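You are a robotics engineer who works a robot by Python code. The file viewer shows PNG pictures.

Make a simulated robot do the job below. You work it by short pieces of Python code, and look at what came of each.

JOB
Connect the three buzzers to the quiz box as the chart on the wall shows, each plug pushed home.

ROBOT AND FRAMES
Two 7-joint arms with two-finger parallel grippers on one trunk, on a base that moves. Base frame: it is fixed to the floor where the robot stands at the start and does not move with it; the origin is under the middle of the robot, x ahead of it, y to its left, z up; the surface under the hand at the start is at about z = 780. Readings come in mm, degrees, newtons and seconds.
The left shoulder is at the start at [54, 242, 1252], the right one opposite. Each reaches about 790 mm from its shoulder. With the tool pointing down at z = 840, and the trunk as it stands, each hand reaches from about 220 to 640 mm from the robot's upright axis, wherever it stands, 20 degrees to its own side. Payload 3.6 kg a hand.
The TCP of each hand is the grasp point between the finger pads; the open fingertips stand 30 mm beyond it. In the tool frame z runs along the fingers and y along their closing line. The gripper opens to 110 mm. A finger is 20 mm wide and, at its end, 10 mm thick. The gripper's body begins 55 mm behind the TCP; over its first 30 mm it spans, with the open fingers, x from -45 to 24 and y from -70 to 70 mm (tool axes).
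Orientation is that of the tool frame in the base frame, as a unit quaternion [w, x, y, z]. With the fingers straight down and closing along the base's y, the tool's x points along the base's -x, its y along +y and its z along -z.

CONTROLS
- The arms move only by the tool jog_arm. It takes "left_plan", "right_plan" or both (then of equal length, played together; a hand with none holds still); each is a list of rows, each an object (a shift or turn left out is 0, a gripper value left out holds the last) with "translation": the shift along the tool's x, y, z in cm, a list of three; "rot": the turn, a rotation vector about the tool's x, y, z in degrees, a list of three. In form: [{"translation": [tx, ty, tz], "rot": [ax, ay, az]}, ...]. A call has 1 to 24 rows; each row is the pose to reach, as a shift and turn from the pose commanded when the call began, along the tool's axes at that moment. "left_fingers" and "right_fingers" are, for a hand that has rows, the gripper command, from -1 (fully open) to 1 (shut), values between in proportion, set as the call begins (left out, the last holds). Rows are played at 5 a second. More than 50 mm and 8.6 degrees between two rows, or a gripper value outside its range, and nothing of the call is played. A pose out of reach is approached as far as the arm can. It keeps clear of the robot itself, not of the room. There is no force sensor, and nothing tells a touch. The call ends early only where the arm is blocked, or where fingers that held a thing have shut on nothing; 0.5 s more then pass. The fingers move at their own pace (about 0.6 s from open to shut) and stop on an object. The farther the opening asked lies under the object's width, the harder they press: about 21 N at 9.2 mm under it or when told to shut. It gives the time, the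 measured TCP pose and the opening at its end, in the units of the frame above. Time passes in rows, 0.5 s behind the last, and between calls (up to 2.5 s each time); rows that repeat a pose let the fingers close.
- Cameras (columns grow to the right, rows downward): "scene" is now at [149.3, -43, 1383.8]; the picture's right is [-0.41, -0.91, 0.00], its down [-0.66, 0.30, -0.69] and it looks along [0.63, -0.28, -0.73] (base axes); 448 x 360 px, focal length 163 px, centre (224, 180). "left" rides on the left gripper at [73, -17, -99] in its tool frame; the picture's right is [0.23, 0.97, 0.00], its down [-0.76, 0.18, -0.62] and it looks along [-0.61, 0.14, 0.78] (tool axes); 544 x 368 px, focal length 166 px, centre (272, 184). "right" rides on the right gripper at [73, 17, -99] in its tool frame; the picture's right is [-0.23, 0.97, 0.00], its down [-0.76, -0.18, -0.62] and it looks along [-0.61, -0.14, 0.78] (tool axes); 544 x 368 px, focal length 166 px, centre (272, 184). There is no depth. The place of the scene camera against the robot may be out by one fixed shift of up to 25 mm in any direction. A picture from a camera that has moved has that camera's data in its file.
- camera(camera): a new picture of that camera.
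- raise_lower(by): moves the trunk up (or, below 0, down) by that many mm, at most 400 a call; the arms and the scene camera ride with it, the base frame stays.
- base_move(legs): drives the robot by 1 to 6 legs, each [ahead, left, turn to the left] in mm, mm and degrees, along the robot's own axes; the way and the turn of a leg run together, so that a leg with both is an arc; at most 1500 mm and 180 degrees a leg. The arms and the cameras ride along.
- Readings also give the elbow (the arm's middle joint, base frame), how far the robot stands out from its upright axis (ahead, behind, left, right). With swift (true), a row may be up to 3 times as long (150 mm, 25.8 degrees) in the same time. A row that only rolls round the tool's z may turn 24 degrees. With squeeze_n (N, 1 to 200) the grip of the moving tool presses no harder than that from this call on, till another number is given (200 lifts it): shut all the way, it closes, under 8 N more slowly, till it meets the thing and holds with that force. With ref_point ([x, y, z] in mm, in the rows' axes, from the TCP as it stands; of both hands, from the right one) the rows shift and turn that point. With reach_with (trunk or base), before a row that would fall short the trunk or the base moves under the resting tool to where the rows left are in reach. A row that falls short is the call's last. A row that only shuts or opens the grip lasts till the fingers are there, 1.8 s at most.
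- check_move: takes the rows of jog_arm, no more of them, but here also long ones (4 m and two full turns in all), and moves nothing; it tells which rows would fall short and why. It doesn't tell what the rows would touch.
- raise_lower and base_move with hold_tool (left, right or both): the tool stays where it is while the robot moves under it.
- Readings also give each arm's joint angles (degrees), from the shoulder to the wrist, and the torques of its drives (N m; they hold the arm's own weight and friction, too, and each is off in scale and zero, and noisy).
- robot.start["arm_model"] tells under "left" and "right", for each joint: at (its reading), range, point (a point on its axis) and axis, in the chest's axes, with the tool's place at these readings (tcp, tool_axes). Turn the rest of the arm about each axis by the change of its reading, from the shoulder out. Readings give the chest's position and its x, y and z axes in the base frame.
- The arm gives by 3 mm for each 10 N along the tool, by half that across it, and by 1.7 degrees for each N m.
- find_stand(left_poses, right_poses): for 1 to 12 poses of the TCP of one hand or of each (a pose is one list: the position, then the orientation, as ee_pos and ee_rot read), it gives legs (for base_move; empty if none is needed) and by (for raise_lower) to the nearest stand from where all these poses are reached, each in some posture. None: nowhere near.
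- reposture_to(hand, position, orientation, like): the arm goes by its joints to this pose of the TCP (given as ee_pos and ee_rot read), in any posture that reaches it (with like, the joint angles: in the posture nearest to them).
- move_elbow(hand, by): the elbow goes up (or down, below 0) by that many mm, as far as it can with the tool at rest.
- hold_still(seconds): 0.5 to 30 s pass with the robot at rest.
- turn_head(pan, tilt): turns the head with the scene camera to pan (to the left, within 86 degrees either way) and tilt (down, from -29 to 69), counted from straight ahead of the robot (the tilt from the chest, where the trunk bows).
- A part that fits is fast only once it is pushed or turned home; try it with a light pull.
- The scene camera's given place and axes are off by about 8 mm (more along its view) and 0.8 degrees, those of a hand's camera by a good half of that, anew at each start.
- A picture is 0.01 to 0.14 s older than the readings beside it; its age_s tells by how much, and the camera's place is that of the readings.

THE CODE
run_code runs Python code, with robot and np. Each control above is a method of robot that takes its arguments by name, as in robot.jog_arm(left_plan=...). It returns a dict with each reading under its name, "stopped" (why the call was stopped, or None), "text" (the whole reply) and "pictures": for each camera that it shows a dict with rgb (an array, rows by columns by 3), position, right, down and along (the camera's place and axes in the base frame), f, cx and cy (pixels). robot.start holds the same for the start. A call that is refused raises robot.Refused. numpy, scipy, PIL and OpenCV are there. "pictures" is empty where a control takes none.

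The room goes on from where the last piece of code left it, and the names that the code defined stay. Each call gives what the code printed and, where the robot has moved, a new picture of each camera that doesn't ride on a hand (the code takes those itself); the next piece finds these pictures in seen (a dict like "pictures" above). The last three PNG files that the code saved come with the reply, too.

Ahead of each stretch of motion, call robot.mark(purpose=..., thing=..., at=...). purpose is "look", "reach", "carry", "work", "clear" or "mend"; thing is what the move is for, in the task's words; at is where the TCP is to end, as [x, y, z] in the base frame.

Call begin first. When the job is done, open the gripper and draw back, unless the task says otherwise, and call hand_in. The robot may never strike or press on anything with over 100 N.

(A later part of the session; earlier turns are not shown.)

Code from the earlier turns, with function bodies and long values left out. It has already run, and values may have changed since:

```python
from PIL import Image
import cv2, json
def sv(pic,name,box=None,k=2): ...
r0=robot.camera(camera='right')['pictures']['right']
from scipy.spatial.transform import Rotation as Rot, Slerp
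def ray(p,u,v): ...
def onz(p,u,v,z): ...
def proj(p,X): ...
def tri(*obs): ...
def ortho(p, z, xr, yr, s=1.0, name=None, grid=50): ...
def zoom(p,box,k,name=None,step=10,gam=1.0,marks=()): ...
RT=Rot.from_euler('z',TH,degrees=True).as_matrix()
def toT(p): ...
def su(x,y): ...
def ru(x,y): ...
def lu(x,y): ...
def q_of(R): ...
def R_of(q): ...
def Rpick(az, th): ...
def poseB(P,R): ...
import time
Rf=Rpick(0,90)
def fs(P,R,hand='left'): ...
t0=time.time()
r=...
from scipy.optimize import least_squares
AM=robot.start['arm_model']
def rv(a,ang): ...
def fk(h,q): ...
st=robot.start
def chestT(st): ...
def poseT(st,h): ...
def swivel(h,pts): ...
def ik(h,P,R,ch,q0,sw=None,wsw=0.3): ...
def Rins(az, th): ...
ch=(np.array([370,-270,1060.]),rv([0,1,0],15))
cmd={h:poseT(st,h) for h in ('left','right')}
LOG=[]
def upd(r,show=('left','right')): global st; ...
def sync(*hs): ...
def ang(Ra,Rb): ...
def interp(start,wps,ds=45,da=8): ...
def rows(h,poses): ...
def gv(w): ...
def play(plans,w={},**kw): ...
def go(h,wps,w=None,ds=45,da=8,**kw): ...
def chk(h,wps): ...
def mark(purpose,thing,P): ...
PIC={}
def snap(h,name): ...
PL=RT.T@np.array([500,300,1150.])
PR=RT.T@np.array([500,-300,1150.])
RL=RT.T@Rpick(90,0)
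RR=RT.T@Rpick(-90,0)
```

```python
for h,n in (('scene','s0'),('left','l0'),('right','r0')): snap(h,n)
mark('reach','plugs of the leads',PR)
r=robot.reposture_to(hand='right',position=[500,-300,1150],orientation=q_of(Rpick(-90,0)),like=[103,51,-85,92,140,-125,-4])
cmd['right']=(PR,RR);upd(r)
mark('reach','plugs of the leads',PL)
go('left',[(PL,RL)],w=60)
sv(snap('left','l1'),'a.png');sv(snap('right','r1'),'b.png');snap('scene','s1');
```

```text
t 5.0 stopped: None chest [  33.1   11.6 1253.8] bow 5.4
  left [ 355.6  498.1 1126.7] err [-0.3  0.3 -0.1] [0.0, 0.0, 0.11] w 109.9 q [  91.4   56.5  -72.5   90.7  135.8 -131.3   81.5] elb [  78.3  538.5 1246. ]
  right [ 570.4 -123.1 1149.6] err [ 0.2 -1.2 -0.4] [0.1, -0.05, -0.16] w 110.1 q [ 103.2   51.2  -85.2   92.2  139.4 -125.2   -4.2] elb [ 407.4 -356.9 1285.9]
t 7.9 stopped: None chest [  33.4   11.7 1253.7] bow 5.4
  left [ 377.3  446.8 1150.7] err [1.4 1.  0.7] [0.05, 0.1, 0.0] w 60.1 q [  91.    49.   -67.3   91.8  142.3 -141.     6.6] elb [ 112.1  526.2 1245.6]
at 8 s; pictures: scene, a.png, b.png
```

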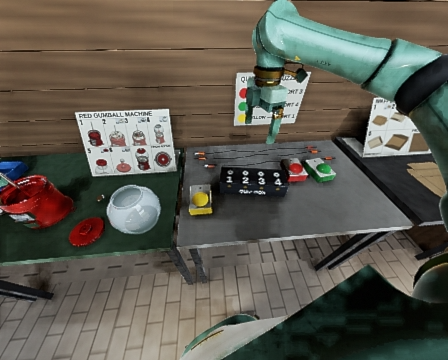

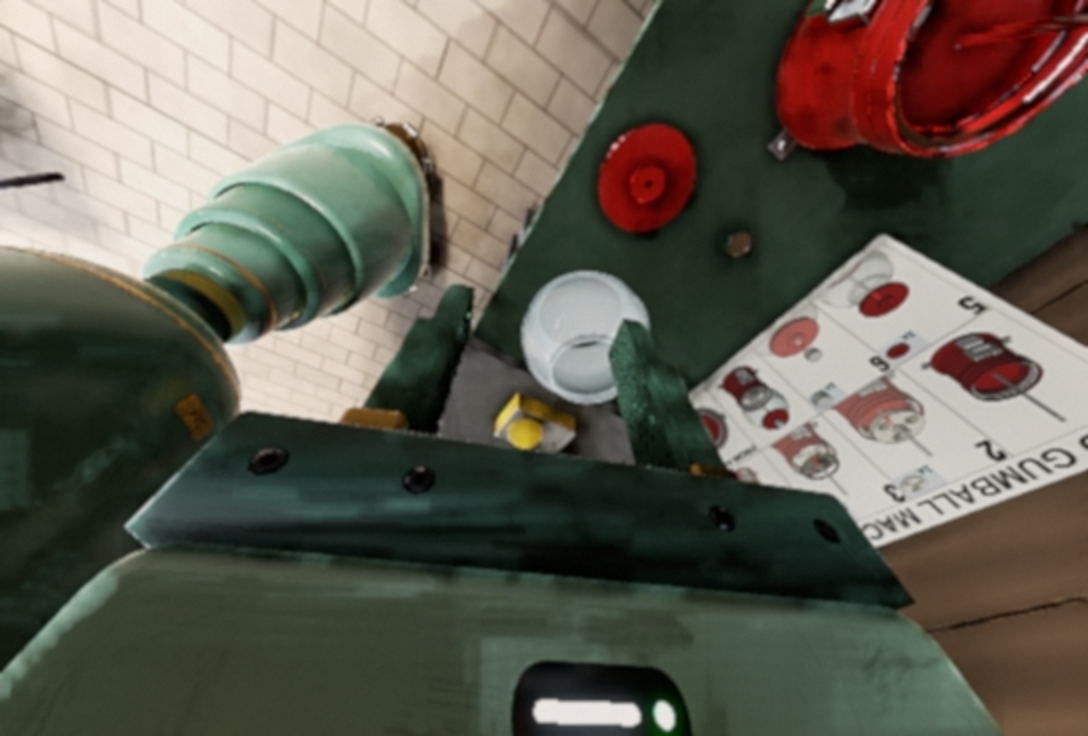

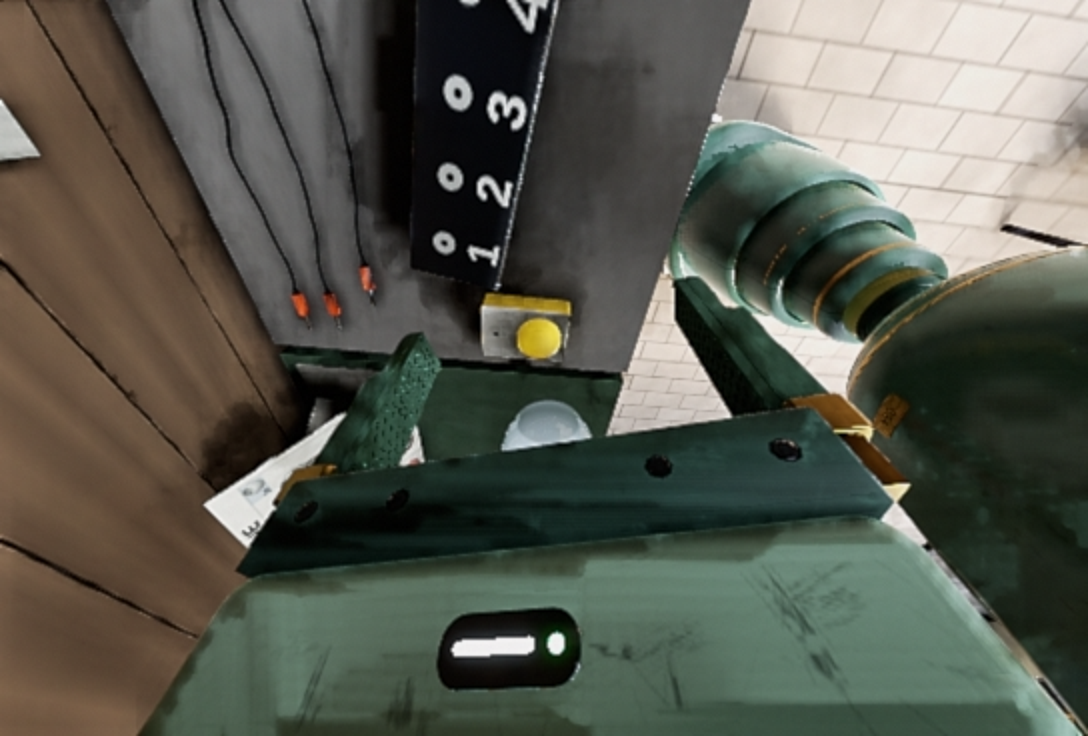

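```python
def planeview(p,O,e1,e2,ar,br,s=1.0,name=None,grid=100,gam=1):
    a=np.arange(ar[0],ar[1],1/s);b=np.arange(br[1],br[0],-1/s)
    B,A=np.meshgrid(b,a,indexing='ij');P=np.array(O,float)+A[...,None]*np.array(e1)+B[...,None]*np.array(e2)
    uv=proj(p,P)-0.5
    src=(255*(p['rgb']/255.)**gam).astype('u1')
    im=np.ascontiguousarray(cv2.remap(src,uv[...,0].astype('f4'),uv[...,1].astype('f4'),cv2.INTER_CUBIC))
    if grid:
      for y in range(int(np.ceil(br[0]/grid))*grid,int(br[1]),grid):
        r=int(round((br[1]-y)*s));cv2.putText(im,str(y),(0,r),0,0.4,(255,0,255),1)
        for x in range(int(np.ceil(ar[0]/grid))*grid,int(ar[1]),grid):
            c=int(round((x-ar[0])*s));cv2.drawMarker(im,(c,r),(255,0,255),cv2.MARKER_CROSS,5,1);cv2.putText(im,str(x),(c-10,12),0,0.4,(255,0,255),1)
    if name: Image.fromarray(im).save(name)
    return im
ims=[planeview(PIC[n],(0,0,0),RT.T@[1,0,0],(0,0,1),(-300,400),(0,1400),0.7,gam=.7) for n in ('l1','r1')]
Image.fromarray(np.hstack(ims)).save('a.png')
zoom(PIC['r1'],(130,20,310,190),6,'b.png')
zoom(PIC['s1'],(180,130,350,220),8,'c.png');
```

```text
at 8 s; pictures: a.png, b.png, c.png
```

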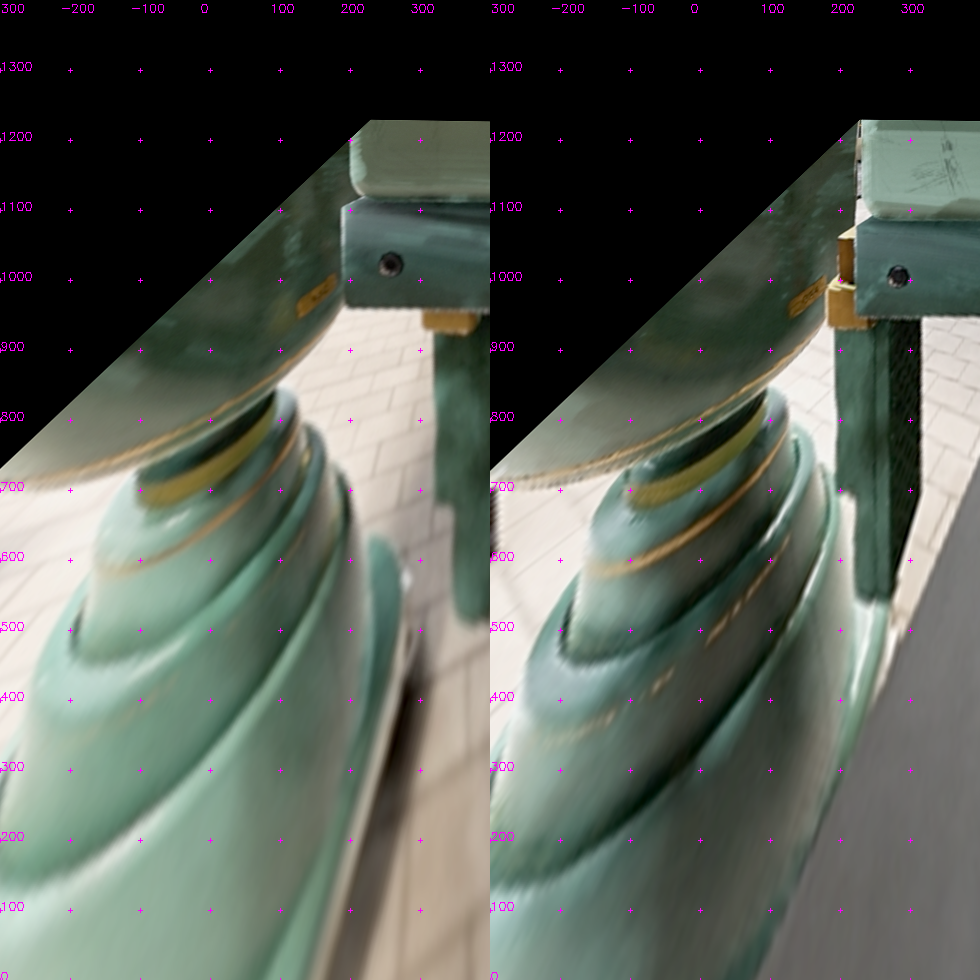

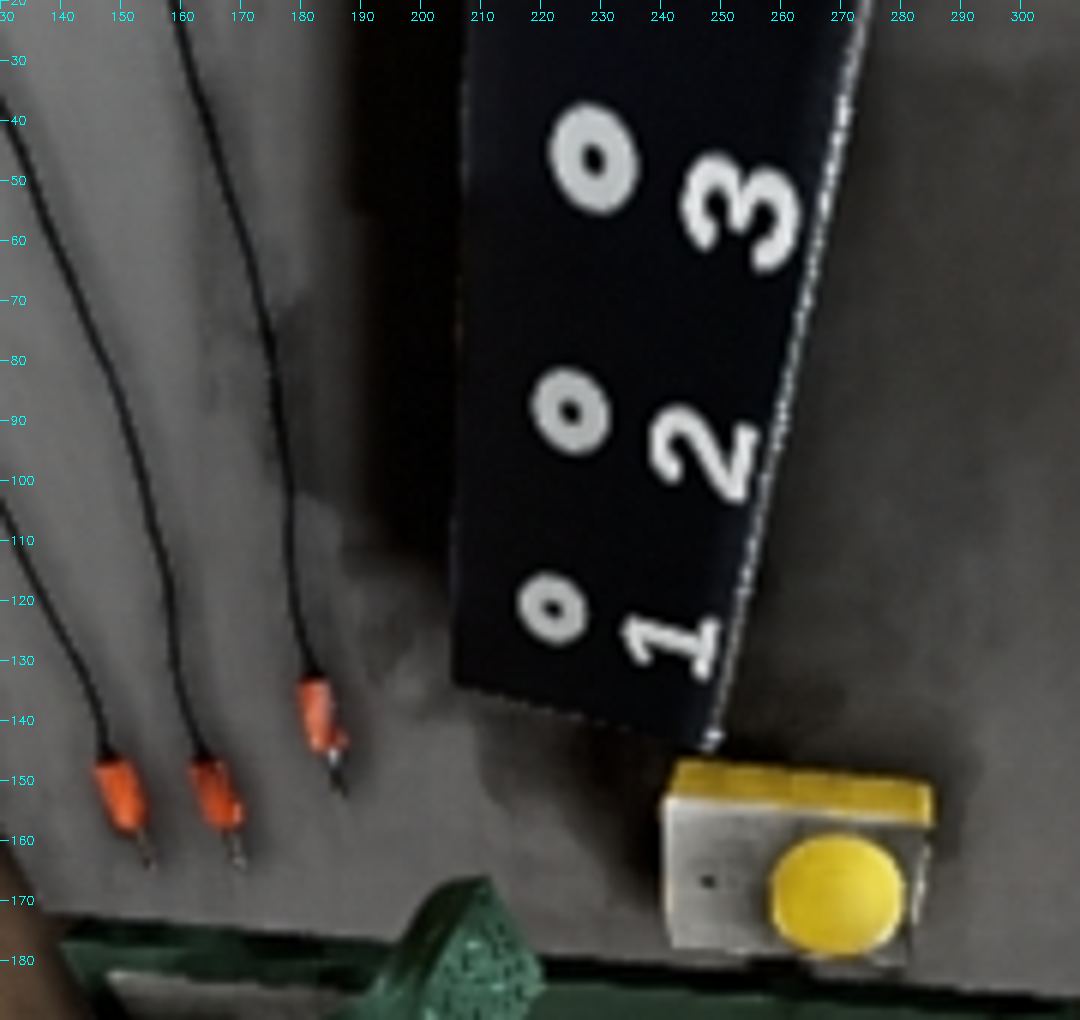

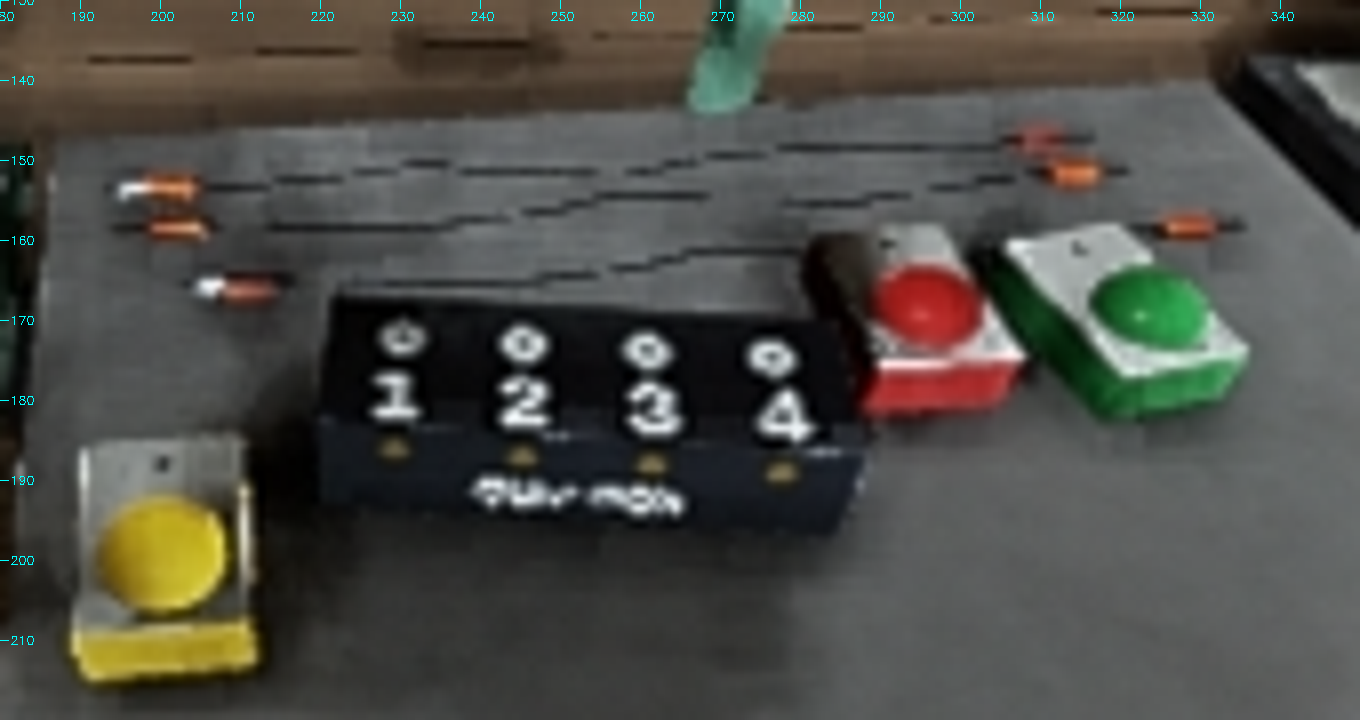

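```python
def r1u(x,y): return (130+x/6,20+y/6)
def s1u(x,y): return (180+x/8,130+y/8)
OBS=[]
def ob(pic,name,uv,sg=0.5): OBS.append((pic,name,np.array(uv,float),sg))
for n,a,b,c in [('p1',(402,339),(1138,340),(553,608)),('p2',(524,344),(1020,314),(571,411)),('p3',(647,351),(896,288),(594,158)),('p4',(771,358),(767,263),None),('red',(887,244),(543,366),None)]:
    ob('s1',n,s1u(*a));ob('r0',n,ru(*b),.3)
    if c: ob('r1',n,r1u(*c),.3)
ob('s1','yel',s1u(163,464));ob('r1','yel',r1u(709,881),.3);ob('l0','yel',(44,101.5))
for n,a,b,c in [('AL',(250,289),(452,397),(319,716)),('BL',(178,229),(693,632),(217,795)),('CL',(173,187),(728,742),(122,796))]:
    ob('s1',n,s1u(*a),.7);ob('l0',n,lu(*b),.7);ob('r1',n,r1u(*c),.7)
ob('s1','ARf',s1u(1217,226),.7);ob('r0','ARf',ru(137,338),.7)
CAL={c:np.zeros(6) for c in ('scene','left','right')}
def cor(p,cal=None):
    k=(CAL if cal is None else cal)[p['cam']]
    A=np.stack([p['right'],p['down'],p['along']],1);A2=A@Rot.from_rotvec(np.radians(k[3:])).as_matrix()
    q=dict(p);q['position']=p['position']+A@k[:3];q['right'],q['down'],q['along']=A2.T;return q
def ba(OBS,zpri={},verbose=True):
    names=sorted({o[1] for o in OBS});cams=('scene','left','right')
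    X0=[]
    for n in names:
        oo=[(cor(PIC[o[0]]),*o[2]) for o in OBS if o[1]==n]
        X0.append(tri(*oo)[0] if n not in zpri else onz(*oo[0],zpri[n][0]))
    x0=np.r_[np.concatenate([CAL[c] for c in cams]),np.ravel(X0)]
    sg=np.array([15]*3+[.6]*3+([3]*3+[.35]*3)*2)
    def f(x):
        cal={c:x[6*i:6*i+6] for i,c in enumerate(cams)};X=dict(zip(names,x[18:].reshape(-1,3)))
        pc={k:cor(PIC[k],cal) for k in {o[0] for o in OBS}}
        e=[(proj(pc[k],X[n])-uv)/s for k,n,uv,s in OBS]
        return np.r_[np.ravel(e),x[:18]/sg,[(X[n][2]-z)/s for n,(z,s) in zpri.items() if n in X]]
    s=least_squares(f,x0);sd=np.sqrt(np.diag(np.linalg.inv(s.jac.T@s.jac)))
    for i,c in enumerate(cams):
        CAL[c]=s.x[6*i:6*i+6]
        if verbose: print(c,np.round(CAL[c],2).tolist(),np.round(sd[6*i:6*i+6],2).tolist())
    X=dict(zip(names,s.x[18:].reshape(-1,3)))
    if verbose:
        for i,n in enumerate(names): print(n,X[n],sd[18+3*i:21+3*i],[(o[0],*np.round(s.fun[2*j:2*j+2]*o[3],1).tolist()) for j,o in enumerate(OBS) if o[1]==n])
    return X
PT=ba(OBS,{n:(787,4) for n in ('AL','BL','CL','ARf')})
p=cor(PIC['s1'])
zb=(PT['red'][2]+PT['yel'][2])/2
print('green',[onz(p,*s1u(*a),zb) for a in [(1005,241),(1116,224),(1249,349),(1122,377),(1078,247)]])
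print('red',[onz(p,*s1u(*a),zb) for a in [(835,232),(940,226),(1025,358),(880,366)]])
print('plugs',[onz(p,*s1u(*a),787) for a in [(1188,226),(1075,173),(1040,138)]])
print('box',[onz(p,*s1u(*a),PT['p2'][2]) for a in [(333,297),(828,320),(868,455),(322,420)]])
print('edge',[onz(cor(PIC['r1']),u/2,v/2,780) for u,v in [(750,0),(632,370),(95,0),(270,340)]])
zoom(PIC['s1'],(235,40,335,150),9,'a.png');
```

```text
scene [-7.41, 14.17, -7.22, 0.04, -0.31, 0.06] [5.46, 6.4, 6.6, 0.45, 0.38, 0.32]
left [0.66, -2.52, -0.18, 0.3, 0.14, 0.3] [2.83, 2.54, 2.66, 0.3, 0.23, 0.27]
right [-0.75, -1.59, -1.92, 0.16, -0.09, 0.09] [2.3, 2.26, 2.46, 0.24, 0.25, 0.26]
AL [818.   26.5 787.3] [3.5 2.5 2.5] [('s1', 0.1, -0.8), ('l0', 0.1, 0.2), ('r1', 0.4, -0.3)]
ARf [ 813.8 -661.3  787. ] [7.  6.1 4. ] [('s1', -0.0, -0.1), ('r0', -0.0, -0.1)]
BL [881.6  76.3 787.8] [3.9 2.7 2.6] [('s1', -0.0, -0.1), ('l0', 0.1, -0.1), ('r1', -0.0, -0.0)]
CL [930.3  81.3 787.9] [4.3 2.9 2.6] [('s1', -0.2, -0.0), ('l0', 0.0, -0.1), ('r1', -0.0, -0.1)]
p1 [683.1 -60.2 855.7] [2.8 1.8 4.1] [('s1', 0.1, -0.1), ('r0', 0.0, -0.1), ('r1', -0.0, 0.0)]
p2 [ 671.  -128.8  855.3] [2.7 1.5 4.1] [('s1', -0.0, 0.1), ('r0', 0.0, 0.0), ('r1', 0.0, -0.0)]
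p3 [ 658.8 -197.8  855.3] [2.7 1.5 4.1] [('s1', -0.0, 0.1), ('r0', 0.0, 0.0), ('r1', 0.0, -0.0)]
p4 [ 647.  -266.6  856.2] [5.7 2.  6.6] [('s1', -0.0, -0.1), ('r0', -0.0, -0.0)]
red [ 773.8 -393.1  823.3] [9.4 4.  8.4] [('s1', 0.0, 0.2), ('r0', -0.0, 0.0)]
yel [625.8  81.  823.3] [2.1 2.  2.3] [('s1', 0.0, 0.4), ('r1', -0.1, 0.1), ('l0', -0.0, -0.1)]
green [array([ 770.6, -472.1,  823.3]), array([ 780.5, -553.5,  823.3]), array([ 657.9, -574.7,  823.3]), array([ 642.4, -486.5,  823.3]), array([ 760. , -517. ,  823.3])]
red [array([ 790.5, -363.7,  823.3]), array([ 789.8, -435.7,  823.3]), array([ 663.4, -436.4,  823.3]), array([ 665.1, -347.1,  823.3])]
plugs [array([ 815.2, -640.6,  787. ]), array([ 882.8, -590. ,  787. ]), array([ 928.1, -584.2,  787. ])]
box [array([722.7, -22.9, 855.3]), array([ 674.8, -309.9,  855.3]), array([ 570.8, -295.3,  855.3]), array([623.6,  -8.8, 855.3])]
edge [array([ 391.3, -293.8,  780. ]), array([384.9, 162.9, 780. ]), array([1016.6, -233.2,  780. ]), array([1011.4,  159.3,  780. ])]
at 8 s; pictures: a.png
```

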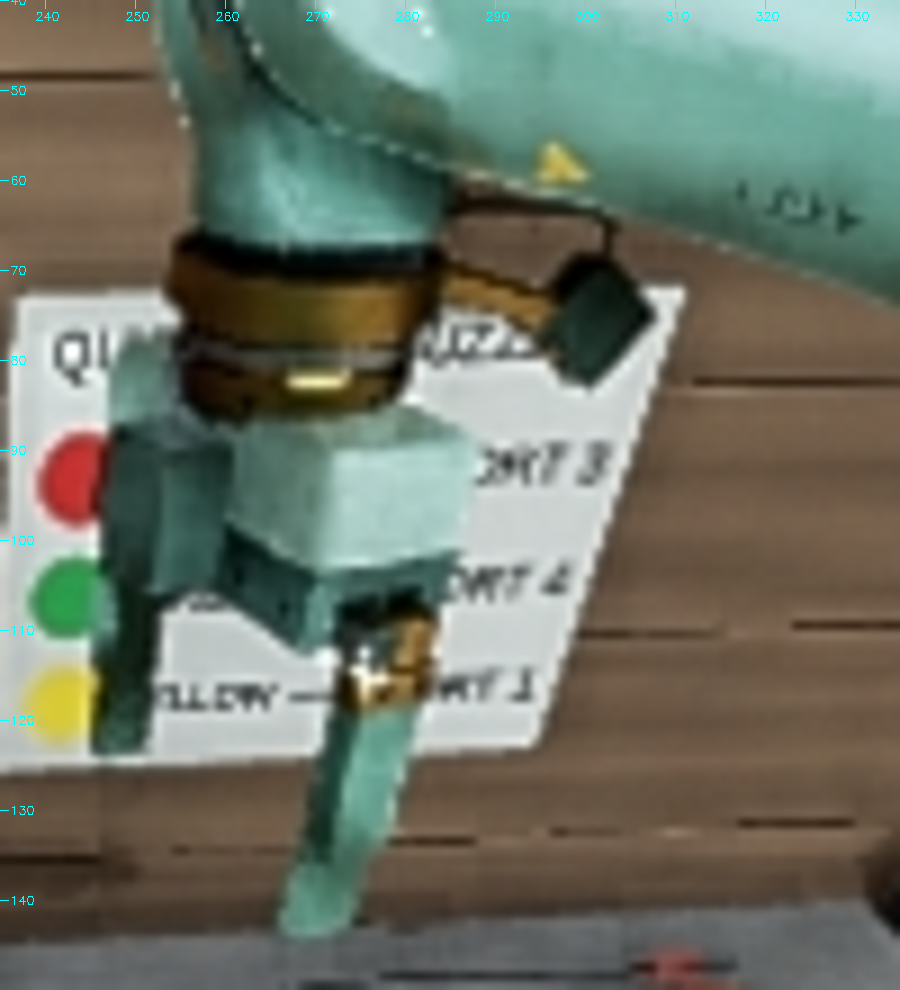

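```python
rowsI=[]
for z in (870,910,950):
    ims=[planeview(cor(PIC[n]),(0,0,z),RT.T@[0,-1,0],RT.T@[1,0,0],(-250,250),(-200,250),0.9,gam=.6,grid=50) for n in ('l1','r1')]
    rowsI.append(np.vstack([ims[0],(ims[0]//2+ims[1]//2)]))
Image.fromarray(np.hstack(rowsI)).save('a.png')
zoom(PIC['l1'],(0,100,160,260),6,'b.png',gam=.6);zoom(PIC['r1'],(384,100,544,260),6,'c.png',gam=.6);
```

```text
at 8 s; pictures: a.png, b.png, c.png
```

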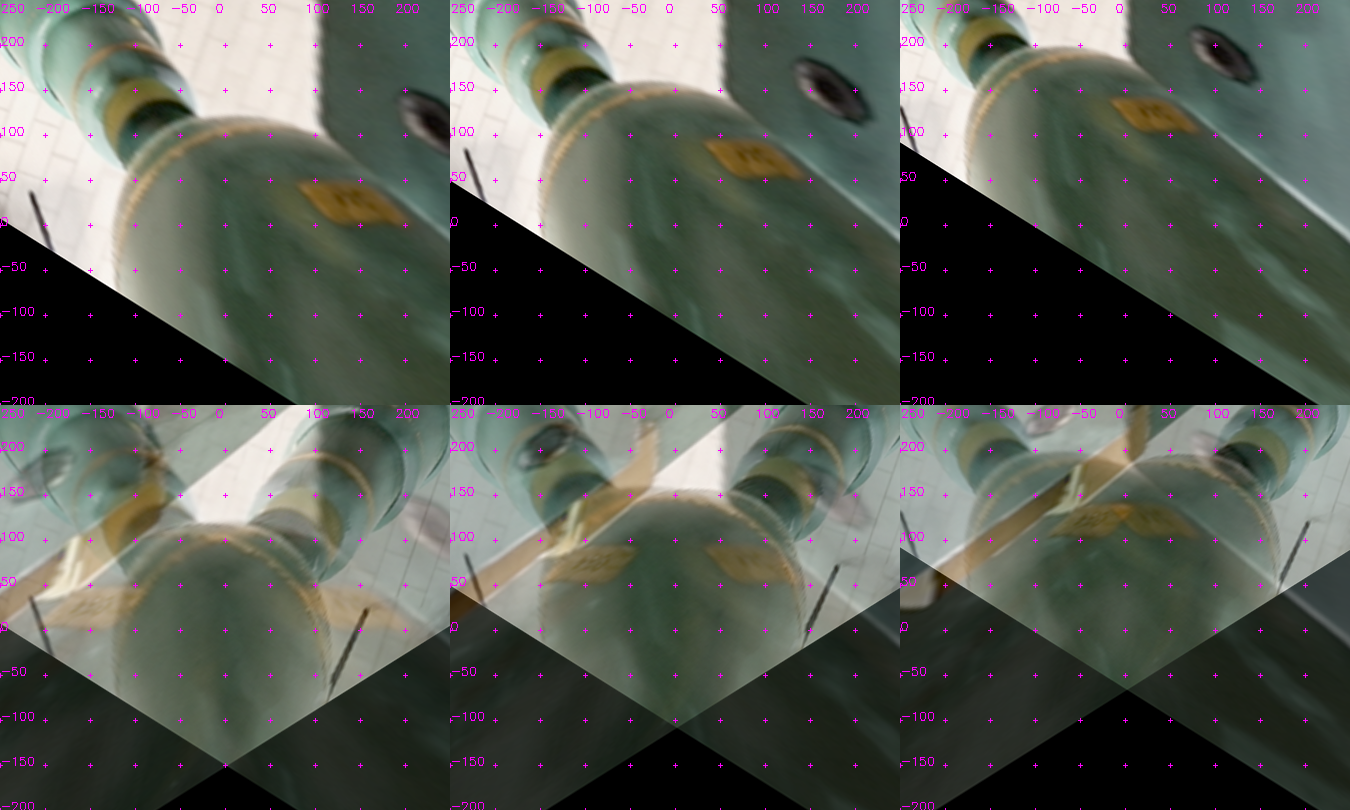

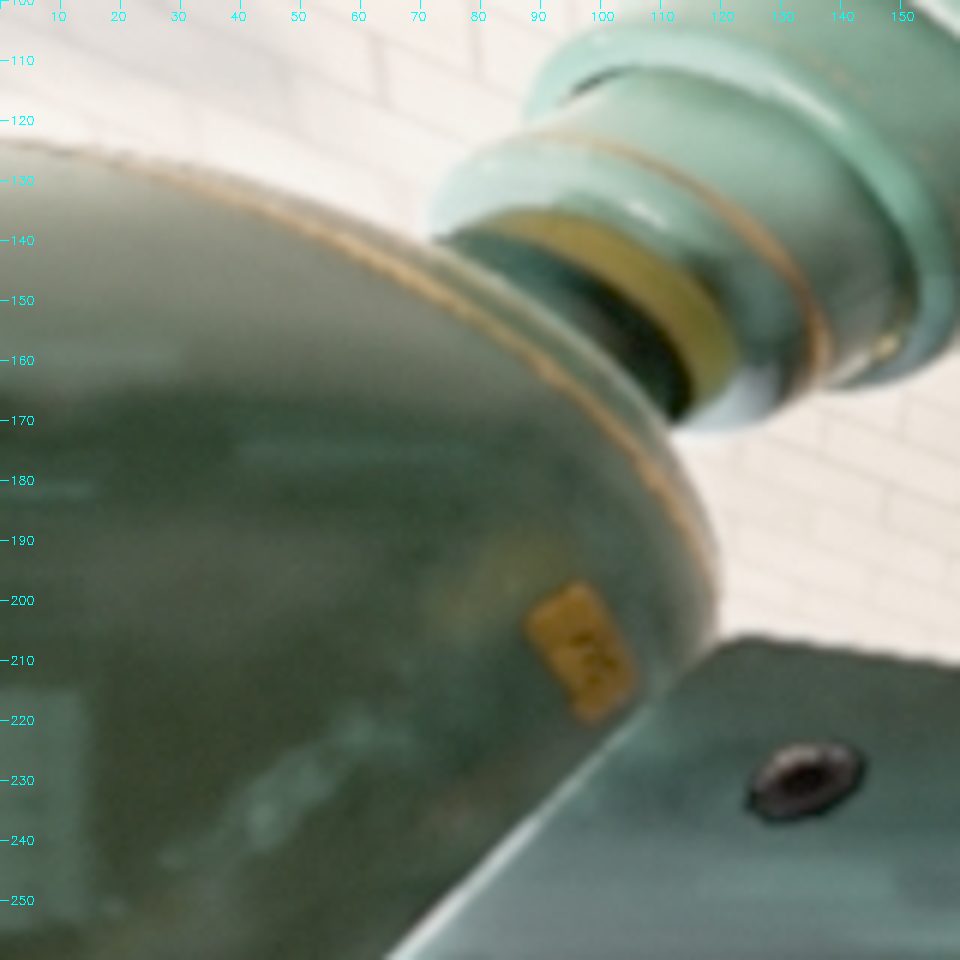

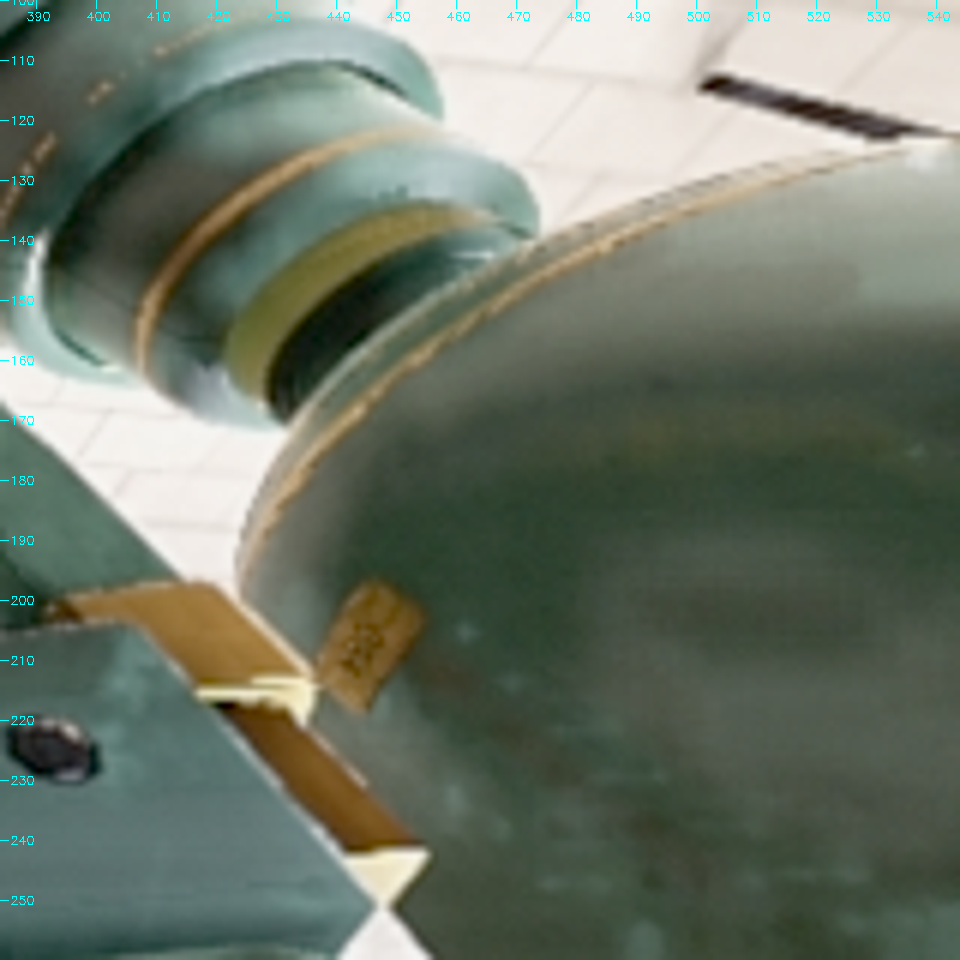

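```python
def zero_model(h):
    m=AM[h];R=np.eye(3);t=np.zeros(3);ax=[];pts=[]
    for i in range(7):
        p=np.array(m['point'][i]);pts.append(R@p+t);ax.append(R@np.array(m['axis'][i]))
        Ri=rv(m['axis'][i],-m['at'][i]);t=t+R@(p-Ri@p);R=R@Ri
    return np.array(ax),np.array(pts),R@np.array(m['tcp'])+t,R@np.array(m['tool_axes']).T
ax,pts,tc,tR=zero_model('left');print(np.round(ax,3).tolist(),pts,tc,np.round(tR,2).tolist())
RG=np.array(AM['left']['range']);MIR=np.diag([1,-1,1.])
def rvv(a,t):
    a=np.asarray(a,float);a=a/np.linalg.norm(a);t=np.asarray(t,float)[...,None,None]
    K=np.array([[0,-a[2],a[1]],[a[2],0,-a[0]],[-a[1],a[0],0]])
    return np.eye(3)+np.sin(t)*K+(1-np.cos(t))*(K@K)
SH=pts[1].copy();U0=pts[3]-pts[1];F0=pts[5]-pts[3];A6=ax[5]/np.linalg.norm(ax[5]);LT=np.linalg.norm(tc-pts[5]);TR0=np.round(tR)
_q4=np.radians(np.linspace(11.5,150,400));_d=np.linalg.norm(U0+rvv([0,-1,0],_q4)@F0,axis=1)
SW=np.arange(-20,171,5.)
def wrap(a): return (a+np.pi)%(2*np.pi)-np.pi
def aik(h,P,R,ch,sw=SW):
    c,C=ch;P=C.T@(np.asarray(P,float)-c);R=C.T@R
    if h=='right': P=MIR@P;R=MIR@R@MIR
    W=P-LT*R[:,2]-SH;d=np.linalg.norm(W)
    if d>_d[0] or d<_d[-1]: return None
    q4=np.interp(d,_d[::-1],_q4[::-1]);R4=rvv([0,-1,0],q4);w0=U0+R4@F0;n0=w0/np.linalg.norm(w0)
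    e0=U0-n0*(n0@U0);e0/=np.linalg.norm(e0);B0=np.stack([n0,e0,np.cross(n0,e0)],1)
    n=W/d;dn=np.array([0,0,-1.]);dn-=n*(n@dn);dn/=np.linalg.norm(dn);o=np.cross(n,dn)
    s=np.radians(sw)[:,None];e=dn*np.cos(s)+o*np.sin(s);nn=np.broadcast_to(n,e.shape)
    Rs=np.stack([nn,e,np.cross(nn,e)],2)@B0.T
    eu=Rot.from_matrix(Rs).as_euler('YXZ');q1,q2,q3=-eu[:,0],eu[:,1],eu[:,2]
    M=np.transpose(Rs@R4,(0,2,1))@R@TR0.T
    c6=(M[:,2,2]-A6[2]**2)/(1-A6[2]**2);out=[]
    for sg in (-1,1):
        q6=sg*np.arccos(np.clip(c6,-1,1));R6=rvv(A6,q6)
        q5=wrap(np.arctan2(M[:,1,2],M[:,0,2])-np.arctan2(R6[:,1,2],R6[:,0,2]))
        N=np.transpose(rvv([0,0,1],q5)@R6,(0,2,1))@M;q7=np.arctan2(N[:,1,0],N[:,0,0])
        out.append(np.degrees(np.stack([q1,q2,q3,np.full_like(q1,q4),q5,q6,q7],1)))
    Q=np.array(out);mg=np.minimum(Q-RG[:,0],RG[:,1]-Q);mg[...,3]=np.minimum(mg[...,3]+6,Q[...,3]-20)
    E=SH+Rs@U0
    if h=='right': E=E@MIR
    E=c+E@C.T
    return Q,np.where(E[:,2]>950,mg.min(2),-50),E
Q,mg,E=aik('right',*cmd['right'],chestT(st));print(Q[0,21],st['right_joint angles'])
def stand(X0,Y0,yaw,z):
    Rz=rv([0,0,1],yaw);return np.array([X0,Y0,z])+Rz@[33,0,0],Rz@rv([0,1,0],5.4)
TH_=48;G=np.array([-6,0,26.])
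def pickpose(P,az): R=Rpick(az,TH_);return np.array(P,float)-R@G,R
def inspose(S,az,up=45): R=Rins(az,TH_);return np.array(S,float)+[0,0,up]-R@G,R
PLUG={'AL':((818,26,787),90),'BL':((882,76,787),90),'CL':((930,81,787),90),'AR':((815,-641,787),-90),'BR':((883,-590,787),-90),'CR':((928,-584,787),-90)}
SOCK={'1':(683,-60,855),'3':(659,-198,855),'4':(647,-267,855),'y':(626,81,823),'r':(774,-393,823),'g':(760,-517,823)}
def best(h,pose,ch,br=0):
    a=aik(h,*pose,ch);return -99 if a is None else int(a[1][br].max())
def report(h,stn,plugs,socks,br=0):
    ch=stand(*stn);s=f'{h} {stn} '+' '.join(f'{n}:{best(h,pickpose(*PLUG[n]),ch,br)}' for n in plugs)
    for n in socks:
        ok=[az for az in range(-135,136,15) if min(best(h,inspose(SOCK[n],az,u),ch,br) for u in (25,80))>=8]
        runs=np.split(ok,np.where(np.diff(ok)>15)[0]+1) if ok else []
        s+=f' | {n}:'+','.join(f'{r[0]}..{r[-1]}' for r in runs)
    print(s)
for z,X0 in ((1150,215),(1250,265)):
  for yaw in (-30,-45,-60):
    for Y0 in (-400,-300,-200,-100):
        report('left',(X0,Y0,yaw,z),PLUG,SOCK)
```

```text
[[0.0, -1.0, 0.0], [1.0, 0.0, 0.0], [-0.0, 0.0, 1.0], [-0.0, -1.0, 0.0], [-0.0, 0.0, 1.0], [-0.0, -0.866, 0.5], [-0.0, -0.0, 1.0]] [[  19.5  173.7    0.2]
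 [  19.5  241.7    0.2]
 [  19.6  241.7  -93.4]
 [  48.8  241.7 -311.8]
 [  19.7  241.6 -404. ]
 [  19.8  241.6 -599.8]
 [  19.9  241.6 -654.9]] [  19.8  241.6 -789.9] [[-1.0, 0.0, 0.0], [0.0, 1.0, 0.0], [-0.0, 0.0, -1.0]]
[ 103.5   51.4  -85.5   92.4  139.6 -125.2   -4.2] [103.2, 51.3, -85.2, 92.4, 139.3, -125.1, -4.3]
left (215, -400, -30, 1150) AL:51 BL:34 CL:-99 AR:34 BR:18 CR:-99 | 1:-120..-120,-90..-15 | 3:-120..-60,75..105 | 4:-135..-75,60..105 | y:-75..75 | r:-135..0,45..90 | g:-135..0,45..75
left (215, -300, -30, 1150) AL:40 BL:41 CL:14 AR:-99 BR:-99 CR:-99 | 1:-120..-45,75..120 | 3:-135..-75,45..105 | 4:-135..-90,30..90 | y:-90..-15 | r:-135..0,45..75 | g:-135..30
left (215, -200, -30, 1150) AL:34 BL:40 CL:13 AR:-99 BR:-99 CR:-99 | 1:-120..-75,45..105 | 3:-135..-90,15..75 | 4:-135..-75,15..75 | y:-135..-135,-105..-45,105..120 | r:-135..30 | g:-105..0
left (215, -100, -30, 1150) AL:33 BL:30 CL:-99 AR:-99 BR:-99 CR:-99 | 1:-135..-75,30..90 | 3:-135..-30,15..60 | 4:-135..-15,15..60 | y:-135..-75,75..135 | r:-105..0 | g:-75..-45
left (215, -400, -45, 1150) AL:34 BL:44 CL:21 AR:32 BR:37 CR:28 | 1:-75..-15 | 3:-105..-60 | 4:-120..-90,90..90 | y:-60..90 | r:-135..-45,0..0,30..105 | g:-135..-15,30..75
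left (215, -300, -45, 1150) AL:51 BL:54 CL:36 AR:29 BR:27 CR:-99 | 1:-90..-45 | 3:-135..-90,75..105 | 4:-135..-105,60..90 | y:-75..0 | r:-135..0,30..90 | g:-135..0,45..75
left (215, -200, -45, 1150) AL:39 BL:48 CL:39 AR:-99 BR:-99 CR:-99 | 1:-120..-75,75..90 | 3:-135..-105,45..90 | 4:-135..-105,15..75 | y:-90..-45 | r:-135..0,45..75 | g:-135..30
left (215, -100, -45, 1150) AL:34 BL:39 CL:34 AR:-99 BR:-99 CR:-99 | 1:-135..-90,45..90 | 3:-135..-90,0..75 | 4:-135..-90,-30..-30,0..60 | y:-120..-75,105..105 | r:-135..30 | g:-105..-15
left (215, -400, -60, 1150) AL:28 BL:42 CL:22 AR:34 BR:38 CR:40 | 1:-60..-15 | 3:-75..-60 | 4:-105..-75 | y:-45..0,75..105 | r:-135..-60,30..105 | g:-135..-60,30..90
left (215, -300, -60, 1150) AL:21 BL:37 CL:41 AR:27 BR:35 CR:34 | 1:-75..-45 | 3:-105..-90 | 4:-135..-105 | y:-60..-30 | r:-135..-60,0..0,30..90 | g:-135..-15,30..75
left (215, -200, -60, 1150) AL:19 BL:28 CL:40 AR:26 BR:27 CR:-99 | 1:-105..-60 | 3:-135..-105,75..75 | 4:-135..-120,45..75 | y:-75..-60 | r:-135..-15,30..75 | g:-135..0,45..60
left (215, -100, -60, 1150) AL:37 BL:48 CL:49 AR:-99 BR:-99 CR:-99 | 1:-120..-90 | 3:-135..-105,30..75 | 4:-135..-105,0..60 | y:-90..-75,120..120 | r:-135..0,45..60 | g:-135..15
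left (265, -400, -30, 1250) AL:57 BL:31 CL:-99 AR:33 BR:14 CR:-99 | 1:-135..-15,75..135 | 3:-135..-60,75..135 | 4:-135..-75,60..135 | y:-135..135 | r:-135..135 | g:-135..75
left (265, -300, -30, 1250) AL:49 BL:39 CL:14 AR:-99 BR:-99 CR:-99 | 1:-135..-45,75..135 | 3:-135..-75,45..135 | 4:-135..-90,15..135 | y:-135..15,90..135 | r:-135..75 | g:-135..30
left (265, -200, -30, 1250) AL:43 BL:38 CL:13 AR:-99 BR:-99 CR:-99 | 1:-135..-60,45..135 | 3:-135..-90,0..135 | 4:-135..-75,-15..105 | y:-135..-30,90..135 | r:-135..30 | g:-105..-15
left (265, -100, -30, 1250) AL:40 BL:27 CL:-99 AR:-99 BR:-99 CR:-99 | 1:-135..-75,15..135 | 3:-135..90 | 4:-135..90 | y:-135..-60,60..135 | r:-120..0 | g:-75..-60
left (265, -400, -45, 1250) AL:63 BL:40 CL:18 AR:35 BR:43 CR:26 | 1:-105..0,90..135 | 3:-135..-60,90..135 | 4:-135..-75,75..135 | y:-135..-135,-105..135 | r:-135..135 | g:-135..135
left (265, -300, -45, 1250) AL:60 BL:51 CL:34 AR:33 BR:22 CR:-99 | 1:-135..-30,90..135 | 3:-135..-90,75..135 | 4:-135..-105,45..135 | y:-135..-15,30..30,90..135 | r:-135..135 | g:-135..60
left (265, -200, -45, 1250) AL:48 BL:53 CL:37 AR:-99 BR:-99 CR:-99 | 1:-135..-75,75..135 | 3:-135..-105,30..135 | 4:-135..-105,0..135 | y:-135..-45,105..135 | r:-135..75 | g:-135..15
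left (265, -100, -45, 1250) AL:41 BL:49 CL:32 AR:-99 BR:-99 CR:-99 | 1:-135..-90,45..135 | 3:-135..-90,-15..135 | 4:-135..90 | y:-135..-60,90..135 | r:-135..30 | g:-105..-15
left (265, -400, -60, 1250) AL:40 BL:39 CL:17 AR:56 BR:47 CR:44 | 1:-90..-15,90..90 | 3:-120..-75,120..135 | 4:-135..-90,105..135 | y:-60..30,90..135 | r:-135..-45,15..135 | g:-135..135
left (265, -300, -60, 1250) AL:40 BL:50 CL:38 AR:35 BR:44 CR:30 | 1:-120..-45,105..120 | 3:-135..-75,90..135 | 4:-135..-105,75..135 | y:-105..-15,75..105 | r:-135..135 | g:-135..135
left (265, -200, -60, 1250) AL:54 BL:60 CL:46 AR:28 BR:21 CR:-99 | 1:-135..-75,90..135 | 3:-135..-105,60..135 | 4:-135..-120,30..135 | y:-120..-60 | r:-135..135 | g:-135..45
left (265, -100, -60, 1250) AL:52 BL:60 CL:46 AR:-99 BR:-99 CR:-99 | 1:-135..-90,60..135 | 3:-135..-105,15..135 | 4:-135..-105,-15..135 | y:-135..-90,105..105,135..135 | r:-135..60 | g:-135..15
at 8 s; pictures: none, as the robot has not moved
```

```python
for z,X0 in ((1250,265),):
  for yaw in (35,45,60):
    for Y0 in (-450,-400,-350,-300,-250,-200,-100,0,100):
        report('right',(X0,Y0,yaw,z),PLUG,SOCK)
for yaw in (-35,-40):
    for Y0 in (-400,-350,-300,-250,-150,-100,-70):
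        report('left',(265,Y0,yaw,1250),PLUG,SOCK)
zoom(PIC['s0'],(150,210,448,330),4,'a.png',gam=.7,step=20);zoom(PIC['r0'],(60,40,460,140),3,'b.png',gam=.7,step=20);
```

```text
right (265, -450, 35, 1250) AL:-99 BL:-99 CL:-99 AR:42 BR:30 CR:-99 | 1:30..120 | 3:-30..135 | 4:-75..135 | y: | r:-120..135 | g:-135..135
right (265, -400, 35, 1250) AL:-99 BL:-99 CL:-99 AR:43 BR:37 CR:14 | 1:0..135 | 3:-75..135 | 4:-90..135 | y:75..90 | r:-135..135 | g:-135..135
right (265, -350, 35, 1250) AL:-99 BL:-99 CL:-99 AR:50 BR:42 CR:22 | 1:0..135 | 3:-90..135 | 4:-105..15,90..135 | y:45..120 | r:-135..135 | g:-135..-15,15..135
right (265, -300, 35, 1250) AL:13 BL:-99 CL:-99 AR:54 BR:44 CR:25 | 1:-45..135 | 3:-90..30,60..135 | 4:-135..0,90..135 | y:30..135 | r:-135..135 | g:-135..135
right (265, -250, 35, 1250) AL:32 BL:-99 CL:-99 AR:62 BR:45 CR:26 | 1:-75..135 | 3:-120..0,90..135 | 4:-135..-15,90..135 | y:15..135 | r:-135..135 | g:-135..135
right (265, -200, 35, 1250) AL:41 BL:-99 CL:-99 AR:60 BR:43 CR:24 | 1:-90..-15,15..135 | 3:-135..-15,90..135 | 4:-135..-45,90..135 | y:0..135 | r:-135..135 | g:-135..135
right (265, -100, 35, 1250) AL:45 BL:30 CL:-99 AR:48 BR:33 CR:8 | 1:-120..0,75..135 | 3:-135..-45,90..135 | 4:-135..-75,75..135 | y:-135..135 | r:-135..135 | g:-135..120
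right (265, 0, 35, 1250) AL:48 BL:42 CL:20 AR:24 BR:4 CR:-99 | 1:-135..-30,75..135 | 3:-135..-75,60..135 | 4:-135..-90,45..135 | y:-135..30,75..135 | r:-135..120 | g:-135..60
right (265, 100, 35, 1250) AL:51 BL:45 CL:25 AR:-99 BR:-99 CR:-99 | 1:-135..-60,60..135 | 3:-135..-90,30..135 | 4:0..120 | y:-135..-15,90..135 | r:-135..60 | g:-135..15
right (265, -450, 45, 1250) AL:-99 BL:-99 CL:-99 AR:46 BR:45 CR:26 | 1:0..135 | 3:-75..135 | 4:-90..0,30..135 | y:75..90 | r:-135..135 | g:-135..-15,45..135
right (265, -400, 45, 1250) AL:-99 BL:-99 CL:-99 AR:50 BR:49 CR:33 | 1:-15..135 | 3:-75..135 | 4:-105..30,90..135 | y:45..120 | r:-135..135 | g:-135..-30,30..135
right (265, -350, 45, 1250) AL:19 BL:-99 CL:-99 AR:55 BR:52 CR:37 | 1:-45..135 | 3:-90..45,75..135 | 4:-135..0,105..135 | y:30..135 | r:-135..0,30..135 | g:-135..-45,30..135
right (265, -300, 45, 1250) AL:36 BL:-99 CL:-99 AR:60 BR:53 CR:38 | 1:-75..135 | 3:-135..15,90..135 | 4:-135..-15,105..135 | y:15..135 | r:-135..-15,30..135 | g:-135..-45,15..135
right (265, -250, 45, 1250) AL:38 BL:6 CL:-99 AR:62 BR:52 CR:37 | 1:-90..135 | 3:-135..-15,105..135 | 4:-135..-45,105..135 | y:0..135 | r:-135..-30,30..135 | g:-135..135
right (265, -200, 45, 1250) AL:38 BL:26 CL:-99 AR:61 BR:50 CR:34 | 1:-90..135 | 3:-135..-30,105..135 | 4:-135..-60,105..135 | y:-45..135 | r:-135..-30,15..135 | g:-135..135
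right (265, -100, 45, 1250) AL:47 BL:45 CL:25 AR:49 BR:38 CR:19 | 1:-135..-15,90..135 | 3:-135..-60,90..135 | 4:-135..-90,75..135 | y:-135..135 | r:-135..135 | g:-135..105
right (265, 0, 45, 1250) AL:49 BL:49 CL:36 AR:22 BR:8 CR:-99 | 1:-135..-45,90..135 | 3:-135..-90,60..135 | 4:-135..-135,45..135 | y:-135..15,90..135 | r:-135..120 | g:-135..45
right (265, 100, 45, 1250) AL:50 BL:52 CL:37 AR:-99 BR:-99 CR:-99 | 1:-135..-75,60..135 | 3:30..135 | 4:-135..-105,15..105 | y:-135..-30,105..135 | r:-135..60 | g:-120..15
right (265, -450, 60, 1250) AL:9 BL:-99 CL:-99 AR:53 BR:55 CR:44 | 1:-15..135 | 3:-75..135 | 4:-135..15,105..135 | y:30..120 | r:-135..0,45..135 | g:-135..-45,45..135
right (265, -400, 60, 1250) AL:32 BL:-99 CL:-99 AR:53 BR:60 CR:47 | 1:-60..135 | 3:-90..30,90..135 | 4:-135..0,120..135 | y:15..135 | r:-135..-15,45..135 | g:-135..-45,30..135
right (265, -350, 60, 1250) AL:30 BL:-1 CL:-99 AR:54 BR:61 CR:48 | 1:-75..135 | 3:-135..0,105..135 | 4:-135..-15,120..135 | y:0..135 | r:-135..-30,45..135 | g:-135..-60,15..135
right (265, -300, 60, 1250) AL:35 BL:26 CL:-99 AR:39 BR:60 CR:47 | 1:-90..0,30..135 | 3:-135..-15,105..135 | 4:-135..-45,120..135 | y:-15..135 | r:-135..-45,30..135 | g:-135..-60,0..135
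right (265, -250, 60, 1250) AL:49 BL:39 CL:17 AR:39 BR:57 CR:44 | 1:-105..30,90..135 | 3:-135..-30,105..135 | 4:-135..-60,105..135 | y:-60..135 | r:-135..-45,15..135 | g:-120..135
right (265, -200, 60, 1250) AL:48 BL:44 CL:30 AR:39 BR:52 CR:39 | 1:-135..0,105..135 | 3:-135..-60,105..135 | 4:-135..-90,90..135 | y:-135..135 | r:-135..-45,0..135 | g:-120..-120,-90..135
right (265, -100, 60, 1250) AL:46 BL:47 CL:43 AR:43 BR:36 CR:18 | 1:-135..-30,105..135 | 3:-135..-90,75..135 | 4:-135..-135,75..135 | y:-135..30,105..135 | r:-135..-120,-90..135 | g:-135..75
right (265, 0, 60, 1250) AL:47 BL:48 CL:47 AR:-99 BR:-99 CR:-99 | 1:-135..-75,90..135 | 3:-135..-105,75..120 | 4:60..105 | y:-135..-15,120..135 | r:-135..90 | g:-135..30
right (265, 100, 60, 1250) AL:39 BL:49 CL:43 AR:-99 BR:-99 CR:-99 | 1:60..135 | 3:30..90 | 4:-105..-90,15..75 | y:-135..-60,105..135 | r:-135..30 | g:-120..-15
left (265, -400, -35, 1250) AL:60 BL:36 CL:7 AR:40 BR:27 CR:-99 | 1:-135..-15,75..135 | 3:-135..-60,75..135 | 4:-135..-90,60..135 | y:-135..135 | r:-135..135 | g:-135..90
left (265, -350, -35, 1250) AL:60 BL:41 CL:18 AR:29 BR:12 CR:-99 | 1:-135..-30,75..135 | 3:-135..-75,60..135 | 4:-135..-90,45..135 | y:-135..135 | r:-135..135 | g:-135..60
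left (265, -300, -35, 1250) AL:53 BL:44 CL:23 AR:5 BR:-99 CR:-99 | 1:-135..-45,75..135 | 3:-135..-90,45..135 | 4:-135..-90,30..135 | y:-135..15,90..135 | r:-135..90 | g:-135..30
left (265, -250, -35, 1250) AL:48 BL:45 CL:25 AR:-99 BR:-99 CR:-99 | 1:-135..-60,75..135 | 3:-135..-90,30..135 | 4:-135..-90,15..135 | y:-135..-15,90..135 | r:-135..75 | g:-135..15
left (265, -150, -35, 1250) AL:41 BL:41 CL:20 AR:-99 BR:-99 CR:-99 | 1:-135..-75,45..135 | 3:-135..-90,0..135 | 4:-135..90 | y:-135..-45,90..135 | r:-135..30 | g:-105..-15
left (265, -100, -35, 1250) AL:40 BL:36 CL:11 AR:-99 BR:-99 CR:-99 | 1:-135..-75,30..135 | 3:-135..-75,-30..105 | 4:-135..90 | y:-135..-60,75..135 | r:-120..15 | g:-90..-45
left (265, -70, -35, 1250) AL:40 BL:32 CL:0 AR:-99 BR:-99 CR:-99 | 1:-135..-75,15..135 | 3:-135..90 | 4:-135..75 | y:-135..-75,60..135 | r:-120..0 | g:-60..-60
left (265, -400, -40, 1250) AL:62 BL:39 CL:14 AR:38 BR:36 CR:14 | 1:-120..0 | 3:-135..-60,90..135 | 4:-135..-90,75..135 | y:-135..135 | r:-135..135 | g:-135..105
left (265, -350, -40, 1250) AL:64 BL:44 CL:24 AR:38 BR:25 CR:-99 | 1:-135..-30,90..135 | 3:-135..-75,75..135 | 4:-135..-90,60..135 | y:-135..0,45..135 | r:-135..135 | g:-135..75
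left (265, -300, -40, 1250) AL:57 BL:48 CL:29 AR:22 BR:6 CR:-99 | 1:-135..-45,90..135 | 3:-135..-90,60..135 | 4:-135..-105,30..135 | y:-135..-15,90..135 | r:-135..120 | g:-135..45
left (265, -250, -40, 1250) AL:50 BL:50 CL:32 AR:-99 BR:-99 CR:-99 | 1:-135..-60,75..135 | 3:-135..-90,45..135 | 4:-135..-105,15..135 | y:-135..-30,90..90,120..135 | r:-135..90 | g:-135..30
left (265, -150, -40, 1250) AL:41 BL:47 CL:29 AR:-99 BR:-99 CR:-99 | 1:-135..-75,45..135 | 3:-135..-90,0..135 | 4:-135..-90,-30..105 | y:-135..-45,90..135 | r:-135..30 | g:-120..0
left (265, -100, -40, 1250) AL:40 BL:43 CL:24 AR:-99 BR:-99 CR:-99 | 1:-135..-90,30..135 | 3:-135..-90,-15..105 | 4:-135..90 | y:-135..-60,75..135 | r:-135..15 | g:-105..-30
left (265, -70, -40, 1250) AL:40 BL:39 CL:18 AR:-99 BR:-99 CR:-99 | 1:-135..-90,30..135 | 3:-135..-75,-45..90 | 4:-135..75 | y:-135..-75,75..135 | r:-120..15 | g:-90..-45
at 8 s; pictures: a.png, b.png
```

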